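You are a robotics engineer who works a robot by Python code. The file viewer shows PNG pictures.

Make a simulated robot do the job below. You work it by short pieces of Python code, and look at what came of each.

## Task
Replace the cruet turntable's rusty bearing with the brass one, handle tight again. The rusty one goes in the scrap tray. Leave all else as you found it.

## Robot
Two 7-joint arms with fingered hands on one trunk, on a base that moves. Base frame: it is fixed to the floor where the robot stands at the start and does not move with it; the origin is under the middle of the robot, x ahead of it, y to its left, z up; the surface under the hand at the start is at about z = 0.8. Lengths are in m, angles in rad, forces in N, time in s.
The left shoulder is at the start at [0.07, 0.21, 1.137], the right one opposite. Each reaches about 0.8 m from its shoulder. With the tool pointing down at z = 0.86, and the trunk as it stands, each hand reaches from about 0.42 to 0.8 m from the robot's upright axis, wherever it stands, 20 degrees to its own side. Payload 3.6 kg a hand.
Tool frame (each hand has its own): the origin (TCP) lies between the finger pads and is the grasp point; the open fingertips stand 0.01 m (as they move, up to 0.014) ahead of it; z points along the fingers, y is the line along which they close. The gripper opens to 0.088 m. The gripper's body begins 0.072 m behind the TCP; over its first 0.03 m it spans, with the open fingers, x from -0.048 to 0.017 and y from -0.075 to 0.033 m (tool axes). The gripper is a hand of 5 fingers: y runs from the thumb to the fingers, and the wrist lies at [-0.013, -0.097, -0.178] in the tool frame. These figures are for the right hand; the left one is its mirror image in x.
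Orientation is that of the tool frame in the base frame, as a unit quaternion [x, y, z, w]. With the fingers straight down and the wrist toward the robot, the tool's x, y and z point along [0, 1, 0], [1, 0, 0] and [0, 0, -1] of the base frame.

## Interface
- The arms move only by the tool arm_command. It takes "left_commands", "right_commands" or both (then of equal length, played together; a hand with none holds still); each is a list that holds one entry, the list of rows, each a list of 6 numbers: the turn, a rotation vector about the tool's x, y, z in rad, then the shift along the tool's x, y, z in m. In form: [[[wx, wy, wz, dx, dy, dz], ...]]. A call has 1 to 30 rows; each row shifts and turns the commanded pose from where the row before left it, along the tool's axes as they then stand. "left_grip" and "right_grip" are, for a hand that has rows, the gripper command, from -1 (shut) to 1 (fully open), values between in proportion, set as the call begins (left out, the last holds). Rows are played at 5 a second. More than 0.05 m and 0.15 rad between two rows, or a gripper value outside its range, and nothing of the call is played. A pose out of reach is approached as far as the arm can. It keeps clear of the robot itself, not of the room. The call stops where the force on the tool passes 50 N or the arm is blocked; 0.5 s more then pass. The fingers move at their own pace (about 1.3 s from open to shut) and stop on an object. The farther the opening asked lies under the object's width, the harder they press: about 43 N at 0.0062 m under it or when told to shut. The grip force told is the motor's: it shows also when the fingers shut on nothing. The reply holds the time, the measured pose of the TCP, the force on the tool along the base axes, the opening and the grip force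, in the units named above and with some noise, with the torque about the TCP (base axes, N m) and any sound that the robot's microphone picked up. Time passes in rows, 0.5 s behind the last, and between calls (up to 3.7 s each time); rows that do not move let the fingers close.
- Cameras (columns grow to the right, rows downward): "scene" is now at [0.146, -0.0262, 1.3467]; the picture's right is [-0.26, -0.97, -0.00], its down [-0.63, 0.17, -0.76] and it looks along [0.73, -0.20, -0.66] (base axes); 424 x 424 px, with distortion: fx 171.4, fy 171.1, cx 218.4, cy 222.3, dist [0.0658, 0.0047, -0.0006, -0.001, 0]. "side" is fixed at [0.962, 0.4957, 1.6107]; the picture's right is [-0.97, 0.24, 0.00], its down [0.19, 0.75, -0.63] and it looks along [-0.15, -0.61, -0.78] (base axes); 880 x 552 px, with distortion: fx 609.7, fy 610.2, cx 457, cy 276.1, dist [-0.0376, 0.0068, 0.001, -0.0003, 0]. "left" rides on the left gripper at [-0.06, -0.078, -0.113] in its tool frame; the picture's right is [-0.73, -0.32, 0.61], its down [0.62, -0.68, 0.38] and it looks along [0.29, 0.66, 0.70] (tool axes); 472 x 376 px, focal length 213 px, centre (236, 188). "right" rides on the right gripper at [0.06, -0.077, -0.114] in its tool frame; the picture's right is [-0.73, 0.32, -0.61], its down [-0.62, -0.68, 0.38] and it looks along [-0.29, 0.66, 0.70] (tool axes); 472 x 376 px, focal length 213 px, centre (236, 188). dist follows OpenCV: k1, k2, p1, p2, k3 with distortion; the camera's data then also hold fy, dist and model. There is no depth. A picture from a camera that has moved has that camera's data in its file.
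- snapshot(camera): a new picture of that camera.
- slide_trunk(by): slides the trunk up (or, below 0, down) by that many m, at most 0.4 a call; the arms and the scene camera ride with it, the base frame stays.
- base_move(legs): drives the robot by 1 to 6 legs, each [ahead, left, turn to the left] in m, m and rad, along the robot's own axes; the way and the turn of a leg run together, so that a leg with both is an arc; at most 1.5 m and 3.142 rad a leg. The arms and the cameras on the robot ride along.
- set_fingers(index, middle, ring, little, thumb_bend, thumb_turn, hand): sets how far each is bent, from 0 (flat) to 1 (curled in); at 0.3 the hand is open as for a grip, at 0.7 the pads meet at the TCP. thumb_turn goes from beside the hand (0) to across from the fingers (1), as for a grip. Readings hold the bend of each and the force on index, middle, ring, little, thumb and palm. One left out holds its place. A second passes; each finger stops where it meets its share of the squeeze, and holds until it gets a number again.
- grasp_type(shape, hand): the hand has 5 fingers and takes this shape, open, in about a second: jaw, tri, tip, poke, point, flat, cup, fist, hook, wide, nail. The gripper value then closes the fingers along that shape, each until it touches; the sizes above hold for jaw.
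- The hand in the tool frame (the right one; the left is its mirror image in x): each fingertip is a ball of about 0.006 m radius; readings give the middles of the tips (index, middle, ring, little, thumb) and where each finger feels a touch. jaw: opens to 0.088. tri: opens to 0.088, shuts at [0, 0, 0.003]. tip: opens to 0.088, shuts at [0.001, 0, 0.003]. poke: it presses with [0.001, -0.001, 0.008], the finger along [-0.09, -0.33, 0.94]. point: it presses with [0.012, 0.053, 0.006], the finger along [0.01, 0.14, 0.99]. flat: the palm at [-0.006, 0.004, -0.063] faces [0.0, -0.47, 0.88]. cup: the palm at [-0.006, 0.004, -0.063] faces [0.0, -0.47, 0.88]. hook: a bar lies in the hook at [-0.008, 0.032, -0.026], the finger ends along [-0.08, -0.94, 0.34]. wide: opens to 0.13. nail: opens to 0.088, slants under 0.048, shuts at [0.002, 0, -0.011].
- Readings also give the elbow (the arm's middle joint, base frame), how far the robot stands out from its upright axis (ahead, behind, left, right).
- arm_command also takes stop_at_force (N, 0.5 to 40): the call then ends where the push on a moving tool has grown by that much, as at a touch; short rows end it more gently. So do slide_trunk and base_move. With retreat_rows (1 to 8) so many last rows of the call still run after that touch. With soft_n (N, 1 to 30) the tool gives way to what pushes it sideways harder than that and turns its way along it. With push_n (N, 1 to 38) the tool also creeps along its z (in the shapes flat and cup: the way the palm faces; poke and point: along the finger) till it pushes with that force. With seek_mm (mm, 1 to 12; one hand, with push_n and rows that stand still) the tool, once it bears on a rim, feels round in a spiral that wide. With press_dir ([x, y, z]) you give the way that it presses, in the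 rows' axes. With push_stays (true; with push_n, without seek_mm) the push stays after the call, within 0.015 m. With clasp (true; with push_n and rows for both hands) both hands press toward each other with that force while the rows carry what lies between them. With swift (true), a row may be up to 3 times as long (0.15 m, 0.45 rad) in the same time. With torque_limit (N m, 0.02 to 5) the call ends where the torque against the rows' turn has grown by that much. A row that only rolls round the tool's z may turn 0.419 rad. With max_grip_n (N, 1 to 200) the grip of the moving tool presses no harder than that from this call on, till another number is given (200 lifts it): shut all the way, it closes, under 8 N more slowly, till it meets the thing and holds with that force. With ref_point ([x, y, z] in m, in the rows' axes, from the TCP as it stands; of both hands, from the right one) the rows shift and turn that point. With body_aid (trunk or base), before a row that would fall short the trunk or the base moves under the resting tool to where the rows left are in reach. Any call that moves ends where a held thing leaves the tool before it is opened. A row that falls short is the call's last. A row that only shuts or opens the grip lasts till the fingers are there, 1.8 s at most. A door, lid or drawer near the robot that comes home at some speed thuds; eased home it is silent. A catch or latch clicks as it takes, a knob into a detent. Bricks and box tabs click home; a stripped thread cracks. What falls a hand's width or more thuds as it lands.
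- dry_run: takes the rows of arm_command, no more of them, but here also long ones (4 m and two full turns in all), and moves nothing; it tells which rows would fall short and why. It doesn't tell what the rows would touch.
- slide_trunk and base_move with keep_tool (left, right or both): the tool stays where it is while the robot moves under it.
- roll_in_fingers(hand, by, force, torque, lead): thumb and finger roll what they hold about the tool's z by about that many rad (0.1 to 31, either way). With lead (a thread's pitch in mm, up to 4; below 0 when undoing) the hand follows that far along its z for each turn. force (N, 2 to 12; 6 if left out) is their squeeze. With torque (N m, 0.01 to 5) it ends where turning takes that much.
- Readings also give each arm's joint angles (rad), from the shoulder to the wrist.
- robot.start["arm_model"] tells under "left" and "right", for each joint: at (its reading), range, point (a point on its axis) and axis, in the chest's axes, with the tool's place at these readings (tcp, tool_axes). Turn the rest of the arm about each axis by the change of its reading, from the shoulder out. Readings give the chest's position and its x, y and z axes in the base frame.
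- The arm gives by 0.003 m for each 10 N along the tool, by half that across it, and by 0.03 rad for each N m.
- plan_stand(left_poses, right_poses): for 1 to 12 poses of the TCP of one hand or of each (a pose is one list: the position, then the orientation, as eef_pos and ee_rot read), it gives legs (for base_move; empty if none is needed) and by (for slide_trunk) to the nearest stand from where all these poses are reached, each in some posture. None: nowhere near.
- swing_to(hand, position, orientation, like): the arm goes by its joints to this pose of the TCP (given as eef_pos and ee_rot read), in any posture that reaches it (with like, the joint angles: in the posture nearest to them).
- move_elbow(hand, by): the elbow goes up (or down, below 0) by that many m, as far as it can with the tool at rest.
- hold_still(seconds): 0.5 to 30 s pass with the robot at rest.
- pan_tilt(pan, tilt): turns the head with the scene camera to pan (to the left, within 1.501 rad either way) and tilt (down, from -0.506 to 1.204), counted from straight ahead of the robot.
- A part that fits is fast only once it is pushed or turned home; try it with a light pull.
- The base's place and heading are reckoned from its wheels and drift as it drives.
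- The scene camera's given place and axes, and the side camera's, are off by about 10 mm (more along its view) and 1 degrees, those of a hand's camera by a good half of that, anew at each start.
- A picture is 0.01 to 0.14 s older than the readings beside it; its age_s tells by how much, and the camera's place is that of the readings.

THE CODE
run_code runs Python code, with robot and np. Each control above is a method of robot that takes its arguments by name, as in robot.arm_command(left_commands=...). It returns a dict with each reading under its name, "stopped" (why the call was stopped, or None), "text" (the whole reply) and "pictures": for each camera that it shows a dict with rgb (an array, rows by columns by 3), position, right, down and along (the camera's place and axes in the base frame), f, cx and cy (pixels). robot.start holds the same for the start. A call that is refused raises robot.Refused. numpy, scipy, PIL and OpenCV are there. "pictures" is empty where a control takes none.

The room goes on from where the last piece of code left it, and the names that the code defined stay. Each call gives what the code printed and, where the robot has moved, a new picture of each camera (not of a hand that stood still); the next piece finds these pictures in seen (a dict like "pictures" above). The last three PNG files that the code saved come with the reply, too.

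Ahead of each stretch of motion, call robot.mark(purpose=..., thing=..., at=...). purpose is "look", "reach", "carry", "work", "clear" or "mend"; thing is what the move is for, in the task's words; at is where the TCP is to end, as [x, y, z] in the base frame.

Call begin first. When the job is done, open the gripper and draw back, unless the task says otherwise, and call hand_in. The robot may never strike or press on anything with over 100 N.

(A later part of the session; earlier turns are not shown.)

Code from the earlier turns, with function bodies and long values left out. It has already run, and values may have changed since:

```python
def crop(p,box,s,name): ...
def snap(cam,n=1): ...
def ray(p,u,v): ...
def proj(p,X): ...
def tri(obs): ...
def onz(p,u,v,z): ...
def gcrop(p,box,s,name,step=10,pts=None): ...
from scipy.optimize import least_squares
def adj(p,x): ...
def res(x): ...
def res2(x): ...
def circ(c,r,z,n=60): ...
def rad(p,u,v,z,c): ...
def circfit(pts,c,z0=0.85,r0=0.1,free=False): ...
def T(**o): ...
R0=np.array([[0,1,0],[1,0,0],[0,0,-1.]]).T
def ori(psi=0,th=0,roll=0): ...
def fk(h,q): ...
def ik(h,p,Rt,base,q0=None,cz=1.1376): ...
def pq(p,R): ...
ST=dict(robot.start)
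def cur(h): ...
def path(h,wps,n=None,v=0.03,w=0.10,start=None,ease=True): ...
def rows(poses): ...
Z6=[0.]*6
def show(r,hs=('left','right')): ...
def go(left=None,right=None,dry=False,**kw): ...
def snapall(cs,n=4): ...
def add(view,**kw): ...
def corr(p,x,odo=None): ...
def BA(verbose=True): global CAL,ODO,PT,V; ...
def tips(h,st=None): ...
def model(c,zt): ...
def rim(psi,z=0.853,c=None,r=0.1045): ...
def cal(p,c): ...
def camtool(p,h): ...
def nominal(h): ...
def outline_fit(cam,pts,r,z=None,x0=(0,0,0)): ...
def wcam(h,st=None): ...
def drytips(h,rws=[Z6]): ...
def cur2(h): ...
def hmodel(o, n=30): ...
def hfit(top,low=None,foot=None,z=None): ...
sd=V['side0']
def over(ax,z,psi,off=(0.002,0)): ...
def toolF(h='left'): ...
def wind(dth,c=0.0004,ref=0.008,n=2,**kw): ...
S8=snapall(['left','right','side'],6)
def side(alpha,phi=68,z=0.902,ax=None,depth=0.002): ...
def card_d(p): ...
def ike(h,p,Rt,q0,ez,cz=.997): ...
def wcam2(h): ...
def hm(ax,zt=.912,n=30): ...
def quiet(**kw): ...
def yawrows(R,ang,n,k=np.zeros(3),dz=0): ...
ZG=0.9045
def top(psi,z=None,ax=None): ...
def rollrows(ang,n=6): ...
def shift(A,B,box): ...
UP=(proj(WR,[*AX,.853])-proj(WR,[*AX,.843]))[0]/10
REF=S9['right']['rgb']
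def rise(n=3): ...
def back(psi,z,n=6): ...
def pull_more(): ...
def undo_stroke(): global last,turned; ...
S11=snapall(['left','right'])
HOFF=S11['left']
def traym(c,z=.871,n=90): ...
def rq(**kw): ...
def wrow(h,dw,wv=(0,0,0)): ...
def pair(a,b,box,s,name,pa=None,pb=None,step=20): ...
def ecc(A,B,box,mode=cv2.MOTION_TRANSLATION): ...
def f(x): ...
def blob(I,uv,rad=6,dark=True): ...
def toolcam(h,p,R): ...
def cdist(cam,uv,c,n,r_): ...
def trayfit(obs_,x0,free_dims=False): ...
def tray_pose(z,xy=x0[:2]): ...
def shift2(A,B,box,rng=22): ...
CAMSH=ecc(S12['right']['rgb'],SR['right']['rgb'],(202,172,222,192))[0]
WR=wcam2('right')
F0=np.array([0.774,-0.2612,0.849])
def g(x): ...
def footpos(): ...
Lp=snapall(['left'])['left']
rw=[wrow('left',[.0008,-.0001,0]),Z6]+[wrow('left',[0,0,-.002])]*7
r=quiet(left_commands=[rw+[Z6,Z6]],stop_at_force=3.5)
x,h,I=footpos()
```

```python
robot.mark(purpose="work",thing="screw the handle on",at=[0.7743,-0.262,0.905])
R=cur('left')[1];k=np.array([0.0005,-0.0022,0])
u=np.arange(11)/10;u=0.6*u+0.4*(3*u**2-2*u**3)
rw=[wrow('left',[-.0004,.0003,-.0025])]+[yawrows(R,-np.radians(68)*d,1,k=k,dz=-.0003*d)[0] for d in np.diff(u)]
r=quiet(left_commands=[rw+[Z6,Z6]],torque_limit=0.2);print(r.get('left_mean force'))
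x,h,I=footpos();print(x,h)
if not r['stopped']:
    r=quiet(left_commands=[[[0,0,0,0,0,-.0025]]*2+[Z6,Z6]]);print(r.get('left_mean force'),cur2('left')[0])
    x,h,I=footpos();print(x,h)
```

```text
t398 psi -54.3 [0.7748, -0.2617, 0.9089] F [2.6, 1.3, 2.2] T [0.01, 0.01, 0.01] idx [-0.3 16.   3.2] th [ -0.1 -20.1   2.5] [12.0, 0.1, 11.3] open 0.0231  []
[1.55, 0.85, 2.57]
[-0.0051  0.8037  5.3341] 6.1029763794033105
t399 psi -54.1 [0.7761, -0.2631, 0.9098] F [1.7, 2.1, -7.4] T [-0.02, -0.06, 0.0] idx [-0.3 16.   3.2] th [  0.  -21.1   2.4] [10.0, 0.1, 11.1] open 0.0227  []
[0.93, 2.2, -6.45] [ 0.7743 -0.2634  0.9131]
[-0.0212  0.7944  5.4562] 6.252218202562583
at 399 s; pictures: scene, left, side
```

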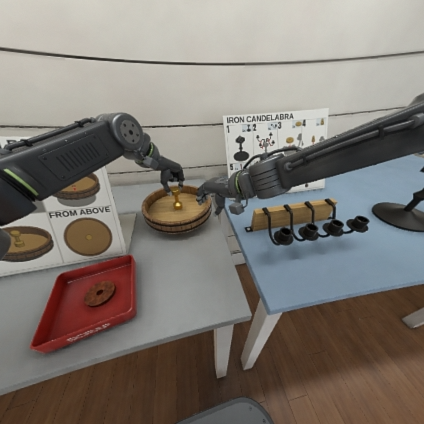

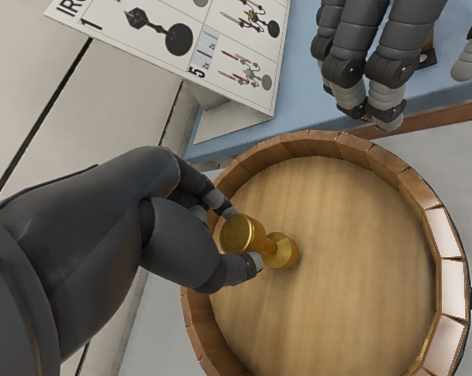

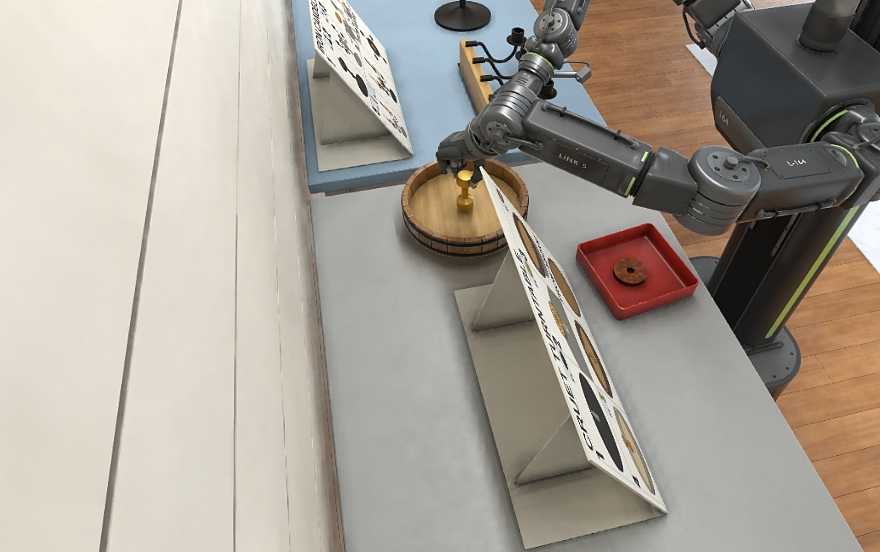

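```python
AX=np.array([0.7745,-0.2618]);last=5.3;turned_on=68
def on_stroke(n=6,lim=0.12):
    global last,turned_on
    r=quiet(left_commands=[back(14,ZG+last/1000)],left_grip=0.0)
    if r['stopped']: return False
    r=quiet(left_commands=[[Z6]+rollrows(-np.radians(69),n)],left_grip=-1,max_grip_n=12,torque_limit=lim)
    R=cur('left')[1]@R0.T;turned_on+=14-np.degrees(np.arctan2(R[1,0],R[0,0]))
    x,h,I=footpos();last=float(x[2]);print('   turned on %.0f'%turned_on,np.round(x,2),round(h,2))
    return (not r['stopped']) and r['left_opening']>.018 and np.hypot(*r['left_contact_force'][:2])<7 and r['left_torque'][2]<.1
for i in range(17):
    if not on_stroke(): break
```

```text
t404 psi 14.3 [0.7752, -0.2608, 0.9095] F [-0.1, 0.4, 0.2] T [-0.04, -0.02, -0.01] idx [-0.8 28.2  3.4] th [ -0.5 -28.9   1.7] [0.0, 0.0, 0.0] open 0.0443  []
t406 psi -55.1 [0.7741, -0.2634, 0.9094] F [0.0, -0.4, 0.9] T [0.01, -0.03, 0.0] idx [ 0.4 15.6  3.8] th [ -1.3 -20.    3.7] [6.5, 0.0, 6.3] open 0.0208  []
   turned on 137 [-0.14  1.03  5.27] 5.96
t409 psi 14.1 [0.775, -0.2609, 0.9101] F [0.1, 0.4, -0.7] T [-0.03, 0.01, -0.01] idx [-0.3 28.1  3.3] th [  0.3 -29.1   2.7] [0.0, 0.0, 0.1] open 0.0441  []
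t412 psi -54.7 [0.7744, -0.2611, 0.9091] F [-1.8, 0.5, 0.1] T [0.03, 0.0, 0.07] idx [-0.7 18.6  3.4] th [ -2.1 -18.8   2.5] [10.0, 0.0, 11.2] open 0.0246  []
   turned on 206 [-0.1   0.91  5.02] 5.72
t415 psi 14.0 [0.774, -0.2607, 0.909] F [0.5, 0.4, 1.2] T [-0.01, -0.04, 0.04] idx [-1.  27.2  3. ] th [ -0.4 -28.8   2.5] [0.0, 0.0, 0.0] open 0.0439  []
t418 psi -55.1 [0.7743, -0.2612, 0.9095] F [1.0, 0.7, 0.4] T [0.02, -0.01, 0.05] idx [-0.8 17.7  3.5] th [ -1.8 -19.2   3.4] [10.9, 0.1, 11.1] open 0.0244  []
   turned on 275 [-0.23  0.76  4.79] 5.37
t422 psi 14.0 [0.7744, -0.2636, 0.9092] F [-0.5, -0.2, -1.2] T [-0.02, 0.01, 0.02] idx [-0.5 28.1  2.9] th [ -0.4 -30.    3.4] [0.1, 0.0, 0.0] open 0.0445  []
t424 psi -55.1 [0.7736, -0.2628, 0.9086] F [-2.0, 0.4, -0.4] T [0.01, 0.0, 0.02] idx [-2.4 16.9  2.5] th [ -0.5 -18.4   3.1] [10.6, 0.0, 11.7] open 0.0245  []
   turned on 344 [-0.15  0.85  4.56] 5.19
t427 psi 14.4 [0.7757, -0.2624, 0.9095] F [0.3, -0.7, 0.6] T [0.01, 0.01, -0.01] idx [-0.2 27.7  4. ] th [ -0.5 -28.5   2.8] [0.0, 0.0, 0.0] open 0.0441  []
t430 psi -55.1 [0.7762, -0.2627, 0.9094] F [-2.7, -1.7, -0.3] T [0.01, 0.01, 0.05] idx [-0.1 15.9  2.1] th [ -1.9 -19.6   3.2] [11.1, 0.0, 12.4] open 0.0224  []
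   turned on 413 [0.08 0.93 4.27] 4.96
t433 psi 14.3 [0.7746, -0.261, 0.9088] F [0.1, 0.1, 0.1] T [0.01, 0.03, -0.02] idx [-0.8 28.2  4.1] th [  0.  -28.9   2.9] [0.0, 0.0, 0.0] open 0.0453  []
t436 psi -54.7 [0.7752, -0.2632, 0.9088] F [-0.8, 0.4, -0.7] T [0.0, -0.01, 0.04] idx [ 0.3 16.7  3.4] th [ -0.8 -20.1   2.8] [11.2, 0.1, 12.4] open 0.0219  []
   turned on 482 [0.02 0.79 3.98] 4.7
t439 psi 14.1 [0.7754, -0.2621, 0.9092] F [0.4, 0.4, 1.1] T [-0.02, -0.02, 0.0] idx [-0.2 27.5  3.4] th [  1.2 -29.    1.8] [0.0, 0.0, 0.0] open 0.0428  []
t442 psi -54.8 [0.7748, -0.2622, 0.9096] F [-2.3, -1.9, -0.3] T [-0.02, 0.0, 0.0] idx [ 0.4 17.5  4.2] th [ -2.1 -19.3   2.9] [11.9, 0.1, 12.0] open 0.0211  []
   turned on 551 [-0.03  1.03  3.99] 4.67
t445 psi 14.0 [0.7745, -0.2619, 0.9097] F [0.2, 0.1, -0.4] T [-0.02, -0.01, 0.02] idx [ 0.5 28.2  4. ] th [  0.1 -29.2   2.8] [0.0, 0.0, 0.0] open 0.0455  []
t448 psi -55.3 [0.7752, -0.2621, 0.9082] F [-1.9, -0.9, 2.0] T [0.02, 0.0, 0.0] idx [-0.3 16.5  4. ] th [ -1.  -20.9   2.8] [12.3, 0.1, 12.3] open 0.0206  []
   turned on 620 [0.02 1.   3.77] 4.53
t451 psi 14.2 [0.7744, -0.264, 0.9093] F [0.2, -0.1, -0.8] T [0.01, -0.03, -0.02] idx [-0.5 28.6  4.4] th [ -0.3 -29.2   2.7] [0.1, 0.1, 0.0] open 0.0448  []
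t454 psi -55.0 [0.7745, -0.2637, 0.9088] F [-1.3, -2.3, 0.8] T [0.0, 0.0, 0.02] idx [-0.5 16.1  4.1] th [ -2.5 -19.4   3. ] [12.6, 0.0, 11.1] open 0.0219  []
   turned on 689 [-0.06  1.12  3.56] 4.15
t458 psi 14.0 [0.7757, -0.2626, 0.9077] F [-0.8, 0.0, -0.3] T [0.0, 0.02, 0.01] idx [ 0.3 27.8  2.8] th [  0.  -29.5   2.9] [0.1, 0.0, 0.0] open 0.0439  []
t460 psi -55.1 [0.7754, -0.2629, 0.9082] F [-2.0, -0.8, 0.0] T [-0.01, 0.03, 0.04] idx [-0.5 17.   2.6] th [ -2.3 -19.9   1.7] [10.9, 0.1, 12.0] open 0.023  []
   turned on 758 [-0.07  0.94  3.24] 3.92
t464 psi 14.0 [0.7743, -0.2617, 0.908] F [0.5, -0.9, 0.3] T [0.0, 0.01, 0.0] idx [-0.4 28.5  4.2] th [  0.3 -28.9   3.4] [0.0, 0.0, 0.0] open 0.0444  []
t467 psi -54.6 [0.7752, -0.2623, 0.9081] F [-0.3, -1.0, 0.0] T [-0.01, 0.01, 0.05] idx [-0.1 17.1  3.2] th [ -0.6 -19.2   4.4] [13.1, 0.0, 11.6] open 0.0212  []
   turned on 827 [-0.02  1.11  3.11] 3.74
t471 psi 14.1 [0.7756, -0.2604, 0.9073] F [-0.3, -0.9, -0.1] T [-0.03, -0.01, 0.0] idx [-0.3 28.5  4.1] th [  0.5 -29.2   3. ] [0.0, 0.0, 0.0] open 0.0457  []
t474 psi -55.0 [0.7753, -0.262, 0.906] F [1.6, -0.9, -0.6] T [0.0, -0.01, 0.03] idx [ 0.  16.9  2.8] th [ -0.2 -20.5   2.1] [12.3, 0.0, 10.7] open 0.023  []
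   turned on 896 [-0.05  1.1   2.83] 3.5
t478 psi 13.8 [0.7739, -0.2612, 0.9079] F [-0.9, -0.3, 0.2] T [0.02, 0.0, -0.01] idx [-0.3 27.8  3.8] th [  0.3 -28.9   2.2] [0.1, 0.1, 0.0] open 0.0446  []
t480 psi -55.2 [0.7748, -0.2621, 0.9063] F [0.9, -2.2, 2.0] T [-0.01, 0.02, 0.02] idx [ 0.6 16.2  4. ] th [ -2.1 -18.9   2.8] [13.4, 0.0, 10.9] open 0.0224  []
   turned on 965 [-0.07  1.17  2.71] 3.34
t484 psi 14.3 [0.7744, -0.2625, 0.906] F [-0.6, 0.7, 0.6] T [-0.01, 0.04, 0.01] idx [ 0.4 28.2  4.1] th [ -0.6 -28.8   3.6] [0.1, 0.1, 0.0] open 0.0444  []
t487 psi -55.1 [0.7741, -0.2611, 0.9051] F [-0.1, -2.5, 0.2] T [-0.01, -0.02, 0.02] idx [ 0.  17.3  3.8] th [ -1.4 -19.1   1.6] [12.8, 0.0, 11.1] open 0.0229  []
   turned on 1034 [0.01 1.25 2.49] 3.21
t490 psi 14.1 [0.7743, -0.2627, 0.9069] F [-0.2, 0.2, 0.0] T [-0.01, -0.01, -0.01] idx [ 0.  27.5  2.8] th [ -0.5 -29.3   1.5] [0.0, 0.1, 0.0] open 0.044  []
t493 psi -54.8 [0.7743, -0.2625, 0.9074] F [-4.0, -0.2, 0.0] T [0.01, 0.03, 0.07] idx [-0.1 18.   2.8] th [ -2.  -18.6   2.2] [9.2, 0.1, 12.1] open 0.0246  []
   turned on 1103 [0.03 0.71 1.89] 2.58
t497 psi 13.9 [0.7744, -0.2632, 0.9068] F [0.5, 0.7, -0.4] T [0.0, -0.01, -0.02] idx [ 0.5 27.3  2.9] th [  0.  -29.1   2.3] [0.0, 0.0, 0.1] open 0.0437  []
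t500 psi -55.2 [0.7725, -0.2621, 0.9066] F [-2.2, -1.0, 0.9] T [0.03, 0.01, 0.01] idx [-0.5 17.8  3.1] th [ -1.8 -19.4   2.7] [11.4, 0.0, 11.5] open 0.0243  []
   turned on 1172 [-0.04  0.91  1.77] 2.43
t503 psi 14.1 [0.7751, -0.262, 0.9061] F [0.2, -1.0, -0.9] T [0.02, -0.02, 0.01] idx [ 0.  26.6  3.1] th [  0.1 -29.    3.3] [0.0, 0.0, 0.1] open 0.0438  []
t506 psi -55.0 [0.7751, -0.2621, 0.9061] F [1.0, 0.0, -0.2] T [0.01, -0.04, 0.0] idx [-1.  18.6  2.6] th [ -1.1 -18.9   3.1] [11.8, 0.0, 11.1] open 0.0232  []
   turned on 1241 [0.02 1.1  1.75] 2.43
at 506 s; pictures: scene, left, side
```

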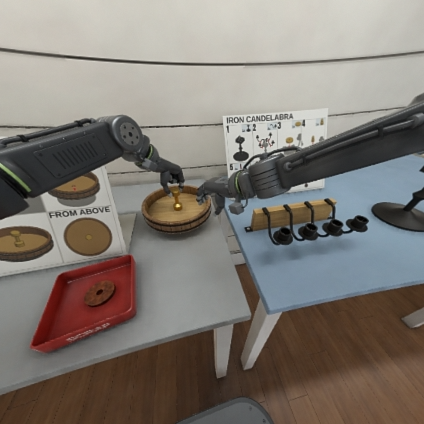

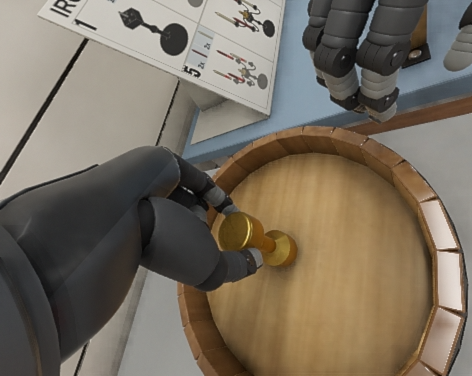

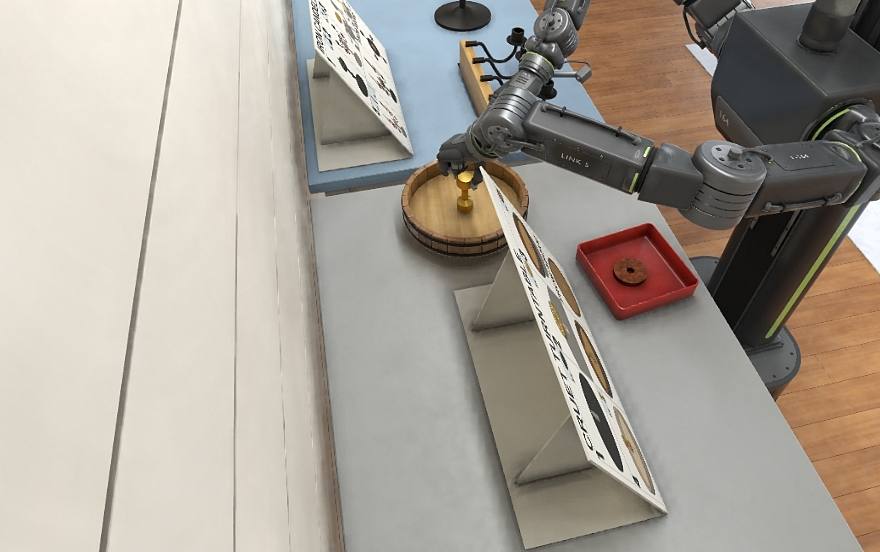

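```python
for i in range(10):
    if not on_stroke(n=9,lim=0.11): break
```

```text
t510 psi 14.1 [0.7752, -0.2626, 0.9083] F [1.3, -0.4, 0.9] T [0.01, -0.04, -0.01] idx [-0.4 27.5  4.3] th [ -0.3 -28.4   2.9] [0.1, 0.0, 0.0] open 0.044  []
t513 psi -54.8 [0.7752, -0.2627, 0.9078] F [1.3, -2.7, 0.4] T [-0.02, -0.04, 0.03] idx [ 0.5 17.6  3.2] th [ -0.9 -19.5   1.7] [13.1, 0.0, 10.6] open 0.0225  []
   turned on 1310 [-0.04  1.21  1.59] 2.26
t516 psi 13.6 [0.7754, -0.2621, 0.9079] F [0.2, 0.7, 0.5] T [0.03, -0.01, 0.01] idx [-0.4 27.2  2.9] th [ -0.5 -28.7   2.4] [0.1, 0.1, 0.0] open 0.0444  []
t520 psi -54.9 [0.7751, -0.2618, 0.9058] F [-0.5, -1.4, -0.7] T [0.0, -0.01, 0.04] idx [ 0.2 16.6  3.4] th [ -1.  -18.6   1.8] [12.0, 0.1, 10.6] open 0.0233  []
   turned on 1379 [-0.01  1.15  1.38] 2.11
t523 psi 14.0 [0.7744, -0.2612, 0.9067] F [0.2, 0.1, -0.2] T [0.01, 0.03, -0.02] idx [ 0.  28.   3.9] th [ -1.1 -29.6   3. ] [0.0, 0.1, 0.1] open 0.0455  []
t527 psi -55.2 [0.7744, -0.263, 0.9071] F [1.5, -0.4, -0.2] T [0.0, -0.04, 0.05] idx [ 0.8 17.2  3.6] th [ -1.6 -20.4   3.6] [13.1, 0.1, 11.2] open 0.0201  []
   turned on 1448 [-0.07  1.07  0.97] 1.62
t530 psi 14.0 [0.7753, -0.2619, 0.9054] F [-0.1, -0.1, -0.3] T [-0.02, -0.02, 0.0] idx [ 0.3 27.5  2.7] th [  0.2 -29.2   2.9] [0.0, 0.0, 0.0] open 0.0446  []
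t533 psi -51.0 [0.7735, -0.2624, 0.9056] F [-3.4, -1.7, 0.5] T [-0.01, 0.0, 0.07] idx [-0.4 17.5  2.8] th [ -3.  -20.3   2.4] [10.8, 0.1, 12.5] open 0.0236 stopped in row 10 (left hand): the torque grew by the amount asked; the commanded pose is now the measured one []
   turned on 1513 [-0.07  1.02  0.83] 1.43
at 533 s; pictures: scene, left, side
```

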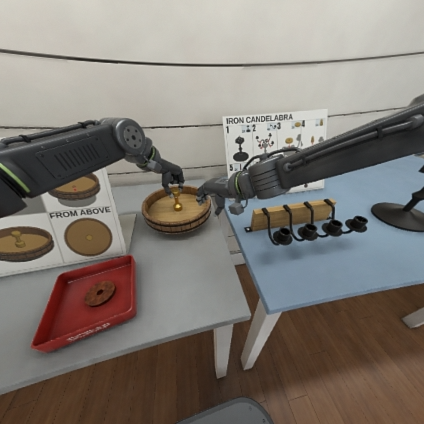

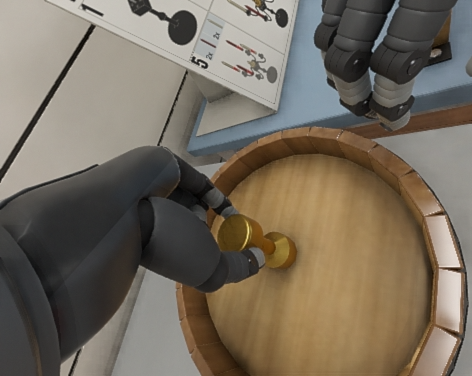

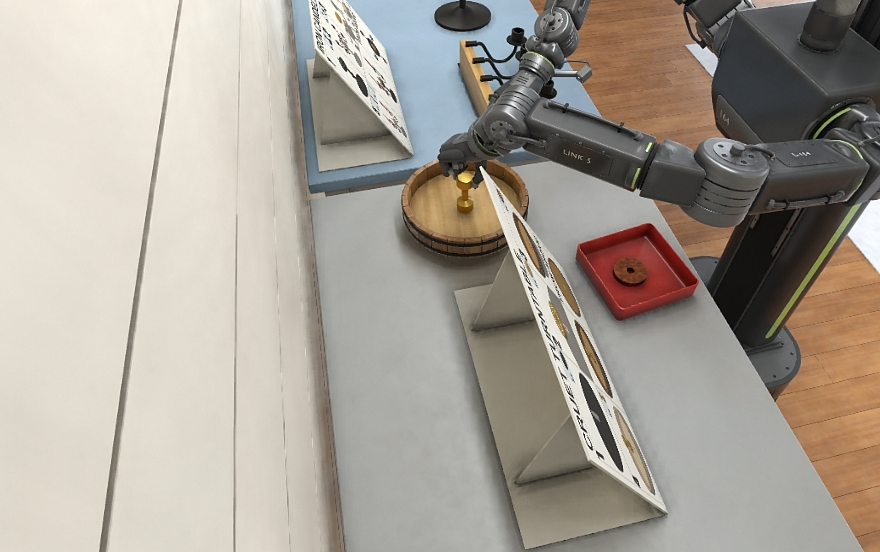

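```python
import inspect
print(AX,ZG)
from PIL import Image
for c in ['side','right','left']:
    s=robot.snapshot(camera=c)
    p=s['pictures'][c] if 'pictures' in s else s
    Image.fromarray(np.asarray(p['rgb']).astype(np.uint8)).save(f'now_{c}.png')
print(s['text'][:3000])
```

```text
[ 0.7745 -0.2618] 0.9045
taken
at 533 s; pictures: now_side.png, now_right.png, now_left.png
```

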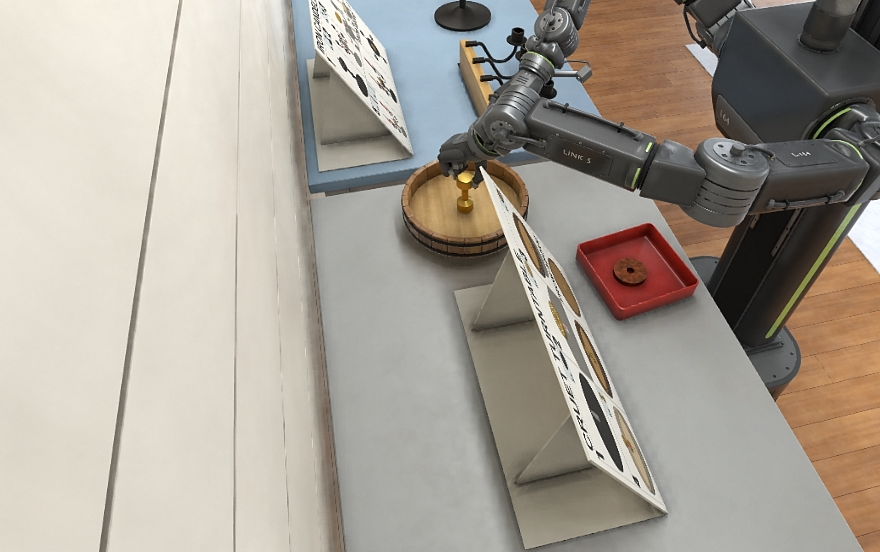

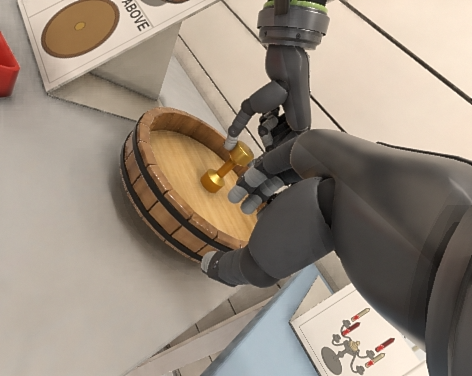

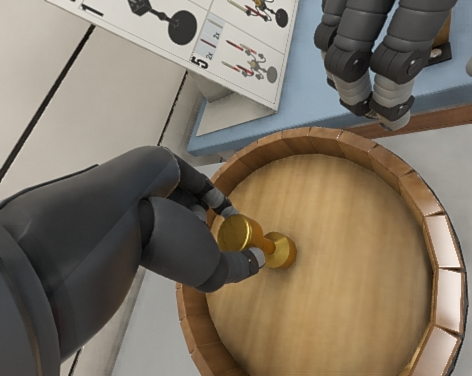

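```python
p0,Ra=cur2('left')
print(p0)
wps=[(np.r_[AX,ZG+.001],ori(-25,0,-7)),(np.r_[AX,ZG+.001],ori(8,0,-28)),side(-42,60,z=.9035,depth=0)]
P=path('left',wps,w=.125,start=(p0,Ra))
print(len(P))
Rw=[Z6]+rows(P)
print(np.max([np.linalg.norm(x[:3]) for x in Rw]))
Rend=P[-1][1]
r=go(left=(Rw+yawrows(Rend,-np.radians(28),4))[:30],dry=True)
print(len(Rw))
print(ST['left_joint_angles'] if 'left_joint_angles' in ST else [k for k in ST])
```

```text
[ 0.775  -0.2621  0.905 ]
21
0.13357276863014494
every row is in reach
left fingertips at the last pose, as now bent (base frame): [[0.792, -0.258, 0.902], [0.757, -0.219, 0.922], [0.751, -0.209, 0.913], [0.747, -0.201, 0.906], [0.757, -0.272, 0.906]]
21
['stopped', 'text', 'time_s', 'left_eef_pos', 'left_ee_rot', 'left_contact_force', 'left_torque', 'left_opening', 'left_finger_force', 'left_shape', 'left_bend', 'left_finger forces', 'left_fingertips', 'left_joint angles', 'left_elbow', 'right_eef_pos', 'right_ee_rot', 'right_contact_force', 'right_torque', 'right_opening', 'right_finger_force', 'right_shape', 'right_bend', 'right_finger forces', 'right_fingertips', 'right_joint angles', 'right_elbow', 'trunk travel left (down, up)', 'robot x, y, heading', 'stands out', 'chest position', 'chest axes', 'head pan, tilt', 'pictures', 'arm_model', "left joints allow a turn about the tool's z of", "right joints allow a turn about the tool's z of", 'left_mean force', 'right_mean force', 'right_touch', 'fingers rolled', 'strokes', 'left_touch', 'stopped in row 1 (left hand)', 'stopped in row 6 (left hand)', 'stopped in row 5 (left hand)', 'stopped in row 9 (left hand)', 'stopped in row 8 (right hand)', 'stopped in row 10 (left hand)']
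at 533 s; pictures: scene, side
```

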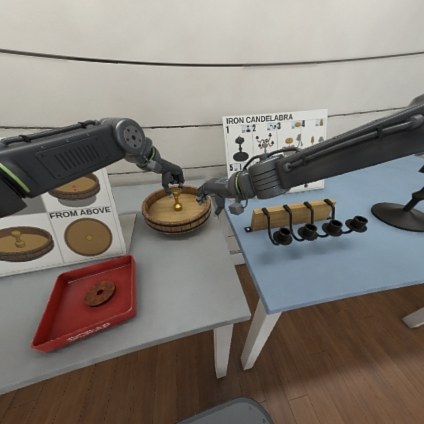

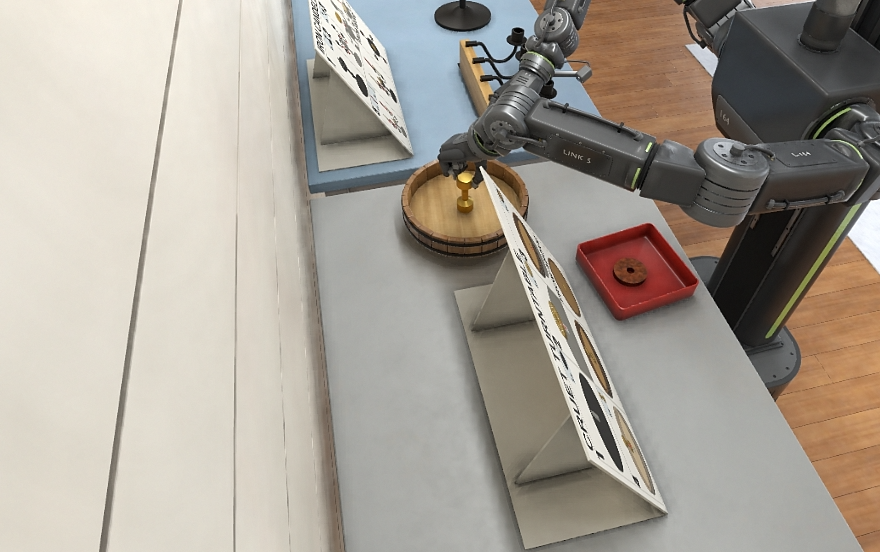

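```python
robot.mark(purpose='reach',thing='handle',at=[float(AX[0]),float(AX[1]),0.9035])
r=quiet(left_commands=[Rw],left_grip=0.0)
print(r['text'][:1500])
print(cur2('left')[0])
```

```text
t539 psi 47.9 [0.7742, -0.2612, 0.9046] F [0.2, -0.1, 0.3] T [0.04, 0.0, 0.02] idx [-0.5 28.   2.8] th [ -0.3 -29.4   2.9] [0.1, 0.0, 0.0] open 0.0434  []
time_s: 538.8
left_eef_pos: [0.7742, -0.2612, 0.9046]
left_ee_rot: [0.311, 0.808, -0.179, 0.467]
left_contact_force: [0.2, -0.1, 0.3]
left_torque: [0.04, 0.0, 0.02]
left_opening: 0.0434
left_finger_force: 0.0
left_shape: tip
left_bend: [0.5, 0.93, 0.95, 0.96, 0.51, 1.0]
left_finger forces: [0.1, 0.0, 0.0, 0.0, 0.0, 0.0]
left_fingertips: [[-0.0005, 0.028, 0.0028], [0.0079, -0.0036, -0.0401], [0.021, -0.0052, -0.0477], [0.0312, -0.0064, -0.0525], [-0.0003, -0.0294, 0.0029]]
left_joint angles: [1.71, 0.386, -1.792, 1.702, 0.478, -1.227, 2.864]
left_elbow: [0.4789, 0.044, 1.0338]
right_eef_pos: [0.6675, -0.3448, 0.9055]
right_ee_rot: [0.43, 0.886, 0.157, 0.077]
right_contact_force: [0.0, 0.5, -0.5]
right_torque: [-0.01, 0.01, 0.0]
right_opening: 0.0394
right_finger_force: 0.0
right_shape: jaw
right_bend: [0.52, 0.52, 0.53, 0.52, 0.52, 1.0]
right_finger forces: [0.0, 0.1, 0.0, 0.0, 0.0, 0.0]
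right_fingertips: [[0.0049, 0.0257, 0.0027], [-0.0089, 0.0263, 0.0032], [-0.0231, 0.0267, -0.0004], [-0.0342, 0.0277, -0.01], [0.0003, -0.0268, 0.0029]]
right_joint angles: [-0.712, 2.505, 0.613, 2.019, 0.756, -0.206, 1.461]
right_elbow: [0.3733, -0.6365, 1.1757]
left joints allow a turn about the tool's z of: [1.92, -0.698]
trunk travel left (down, up): [-0.537, 0.403]
robot x, y, heading: [0.1135, -0.2561, -0.001]
stands out: [0.687, 0.267, 0.364, 0.456]
chest position: [0.1204, -0.2572, 1.0005]
chest axes: [[1.0, -0.0001, -0.0032], [0.0001, 1.0, 0.0004], [0.0032, -0.0004, 1.0]]
head pan, ti
[ 0.7747 -0.2621  0.9034]
at 539 s; pictures: scene, left, side
```

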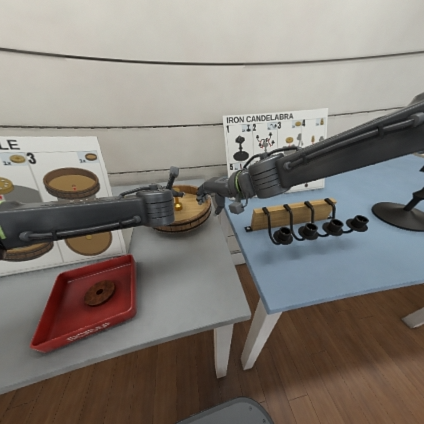

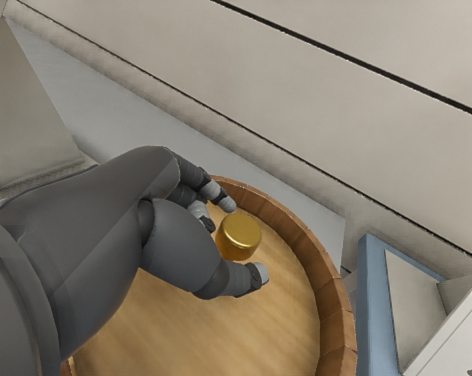

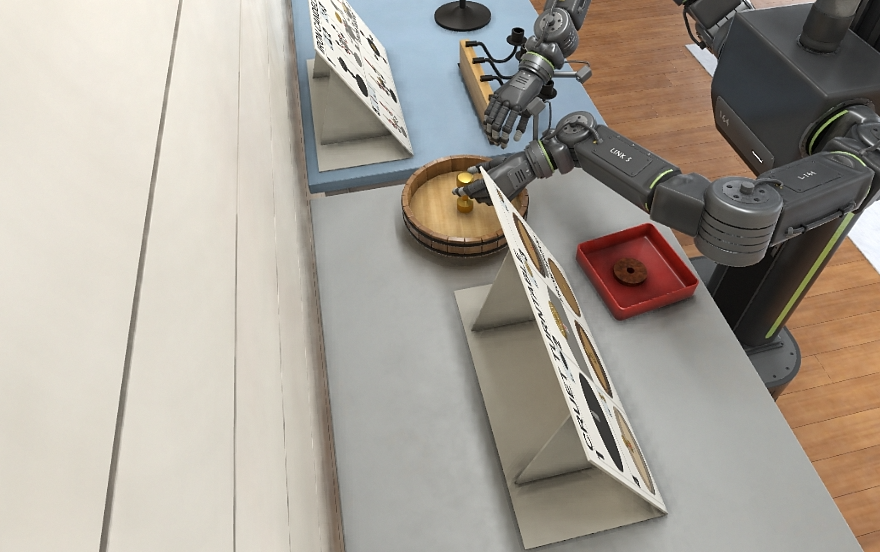

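```python
T0=snapall(['right','side','left'],3)
robot.mark(purpose='work',thing='handle',at=[float(AX[0]),float(AX[1]),0.9035])
r=quiet(left_commands=[[Z6]],left_grip=-1,max_grip_n=35)
print(r.get('left_touch'))
T1=snapall(['right','side','left'],3)
if not r['stopped'] and r['left_opening']>.022 and np.hypot(*r['left_contact_force'][:2])<8:
    R=cur('left')[1]
    r=quiet(left_commands=[yawrows(R,-0.14,4)],torque_limit=0.35)
    print(r.get('left_touch'))
```

```text
t540 psi 47.7 [0.7744, -0.2649, 0.904] F [0.7, -5.4, 0.2] T [0.04, -0.01, 0.01] idx [-0.1 19.1  2.8] th [ -0.3 -14.1   2.2] [26.6, 0.1, 30.2] open 0.0223  []
[[0.0003, 0.0161, 0.0014], None, None, None, [-0.0004, -0.0118, 0.0013]]
t542 psi 40.3 [0.7757, -0.265, 0.9025] F [1.3, -4.5, 0.2] T [0.08, -0.05, 0.18] idx [ 0.2 18.1  1.8] th [ -1.4 -16.    1.8] [26.7, 0.0, 30.1] open 0.0227  []
[[-0.0004, 0.0158, 0.0024], None, None, None, [-0.0009, -0.0131, 0.0017]]
at 542 s; pictures: scene, left, side
```

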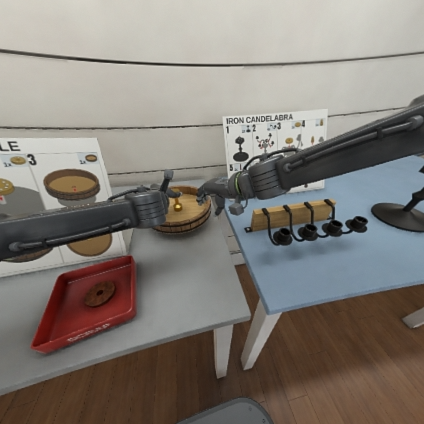

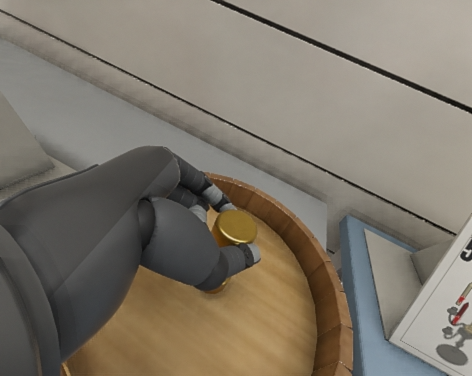

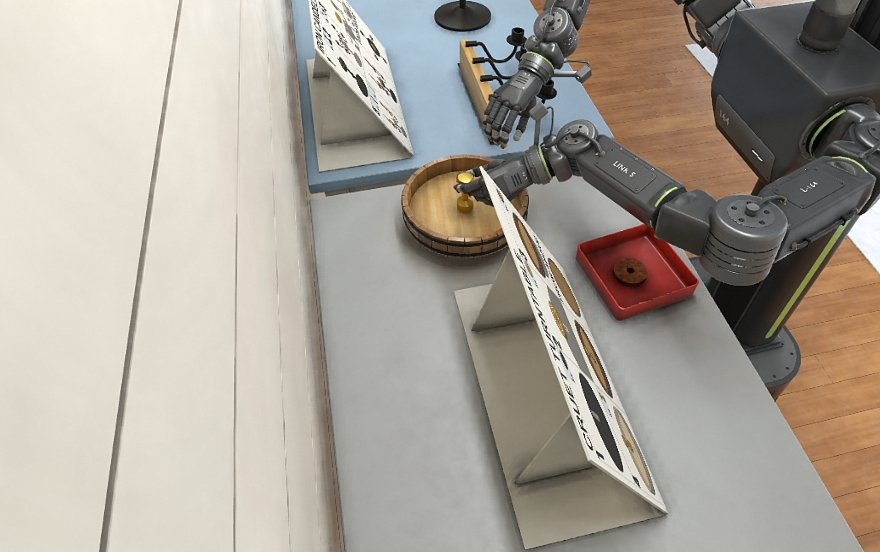

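```python
R=cur('left')[1]
r=quiet(left_commands=[yawrows(R,-0.11,4)],torque_limit=0.25)
print(r.get('left_touch'))
T2=snapall(['right','side','left'],3)
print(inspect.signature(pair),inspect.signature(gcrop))
from PIL import Image
def crop(im,b,k): return np.array(Image.fromarray(im[b[1]:b[3],b[0]:b[2]]).resize(((b[2]-b[0])*k,(b[3]-b[1])*k),Image.BICUBIC))
Image.fromarray(np.hstack([crop(T['right']['rgb'],(110,95,280,270),3) for T in (T0,T1,T2)])).save('a.png')
Image.fromarray(np.hstack([crop(T['side']['rgb'],(395,145,535,265),4) for T in (T0,T1,T2)])).save('b.png')
```

```text
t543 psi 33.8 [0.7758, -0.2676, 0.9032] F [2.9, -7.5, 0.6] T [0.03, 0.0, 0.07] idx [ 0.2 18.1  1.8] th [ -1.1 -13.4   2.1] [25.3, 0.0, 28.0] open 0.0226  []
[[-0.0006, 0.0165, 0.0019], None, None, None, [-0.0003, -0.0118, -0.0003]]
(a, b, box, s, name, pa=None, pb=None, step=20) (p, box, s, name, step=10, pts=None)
at 543 s; pictures: scene, left, side, a.png, b.png
```

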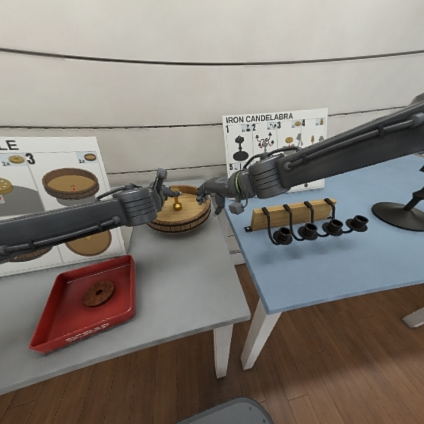

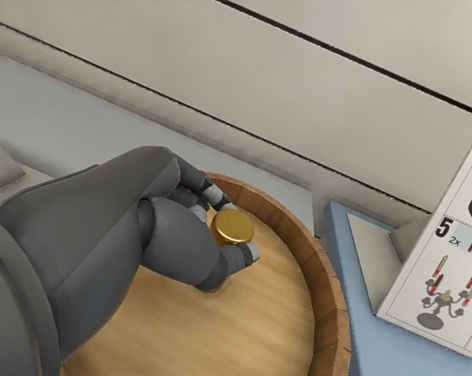

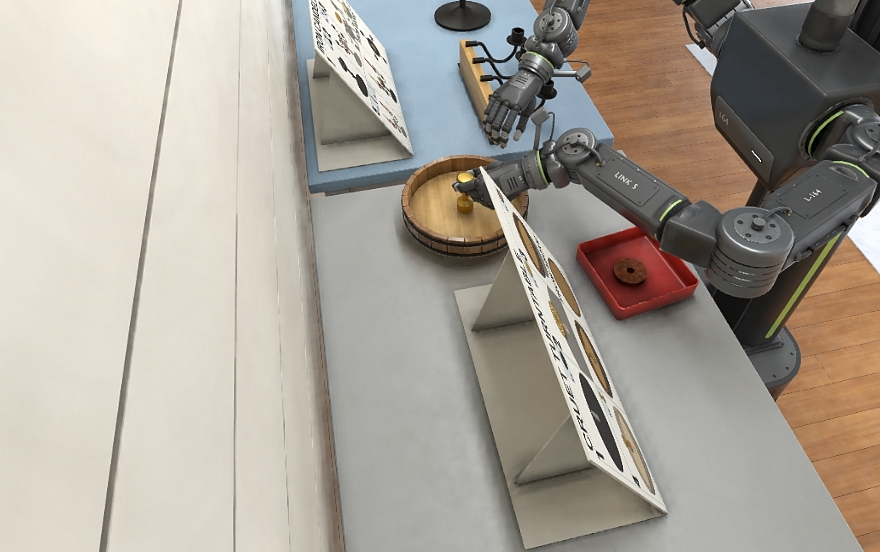

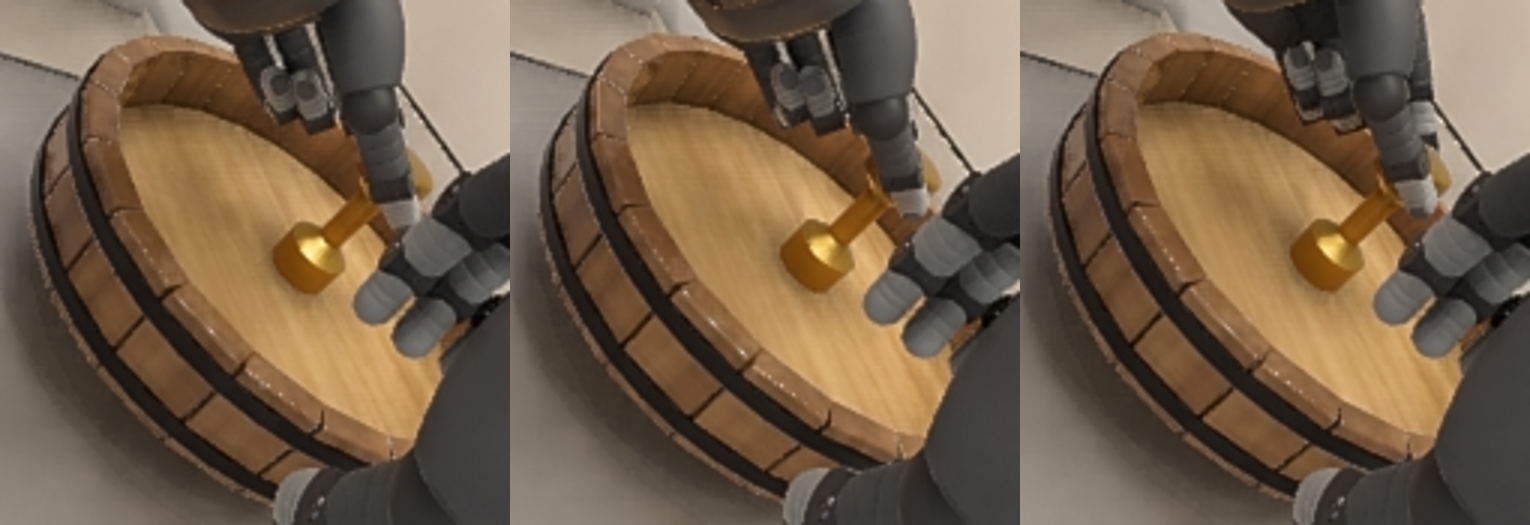

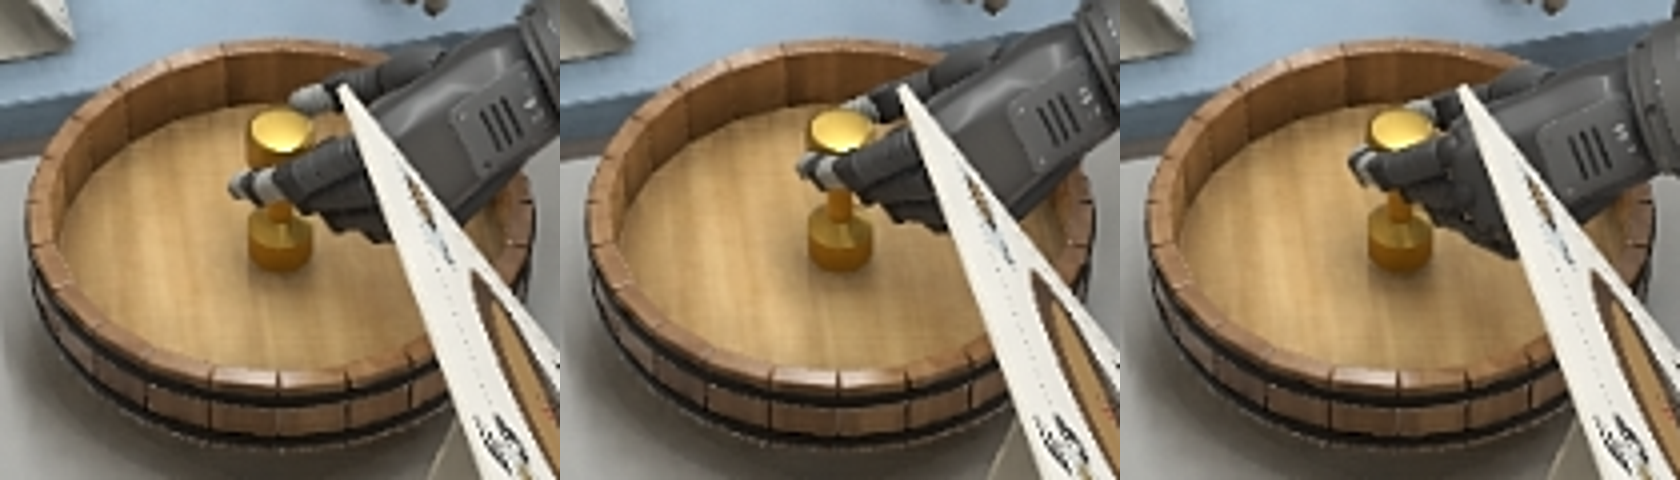

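```python
for i in range(2):
    r=robot.hold_still(seconds=0.5);ST.update({k:v for k,v in r.items() if k!='pictures'})
    print(r['left_eef_pos'],r['left_contact_force'],r.get('left_mean force'),r['left_torque'],r['left_opening'],r['left_fingertips'][0],r['left_fingertips'][4],r['left_finger forces'],r.get('left_touch'),r['left_bend'])
print(cur2('left')[0])
T3=snapall(['right','side','left'],4)
Image.fromarray(np.hstack([crop(T['left']['rgb'],(185,185,285,305),5) for T in (T0,T1,T3)])).save('a.png')
Image.fromarray(np.hstack([crop(T['right']['rgb'],(195,120,275,200),6) for T in (T0,T1,T3)])).save('b.png')
x,h,I=footpos();print(x,h)
```

```text
[0.7758, -0.2678, 0.9034] [2.8, -8.9, 0.1] [2.88, -8.18, 0.15] [-0.01, 0.0, 0.03] 0.0225 [0.0002, 0.0181, 0.0018] [-0.0011, -0.0134, 0.0021] [25.3, 0.0, 0.0, 0.0, 28.4, 0.0] [[0.0004, 0.0166, 0.001], None, None, None, [-0.0005, -0.0117, 0.0]] [0.6, 1.0, 1.0, 1.0, 0.6, 1.0]
[0.7758, -0.2678, 0.9034] [2.7, -9.4, -0.7] [3.17, -8.76, -0.12] [0.01, -0.01, 0.05] 0.0225 [0.0002, 0.0181, 0.0018] [-0.0011, -0.0134, 0.0021] [25.3, 0.1, 0.1, 0.0, 28.5, 0.0] [[-0.0002, 0.016, 0.0005], None, None, None, [0.0, -0.0118, -0.0002]] [0.6, 1.0, 1.0, 1.0, 0.6, 1.0]
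[ 0.7747 -0.2616  0.9038]
[0.0088 1.9806 1.1315] 1.7595476313608844
at 544 s; pictures: scene, side, a.png, b.png
```

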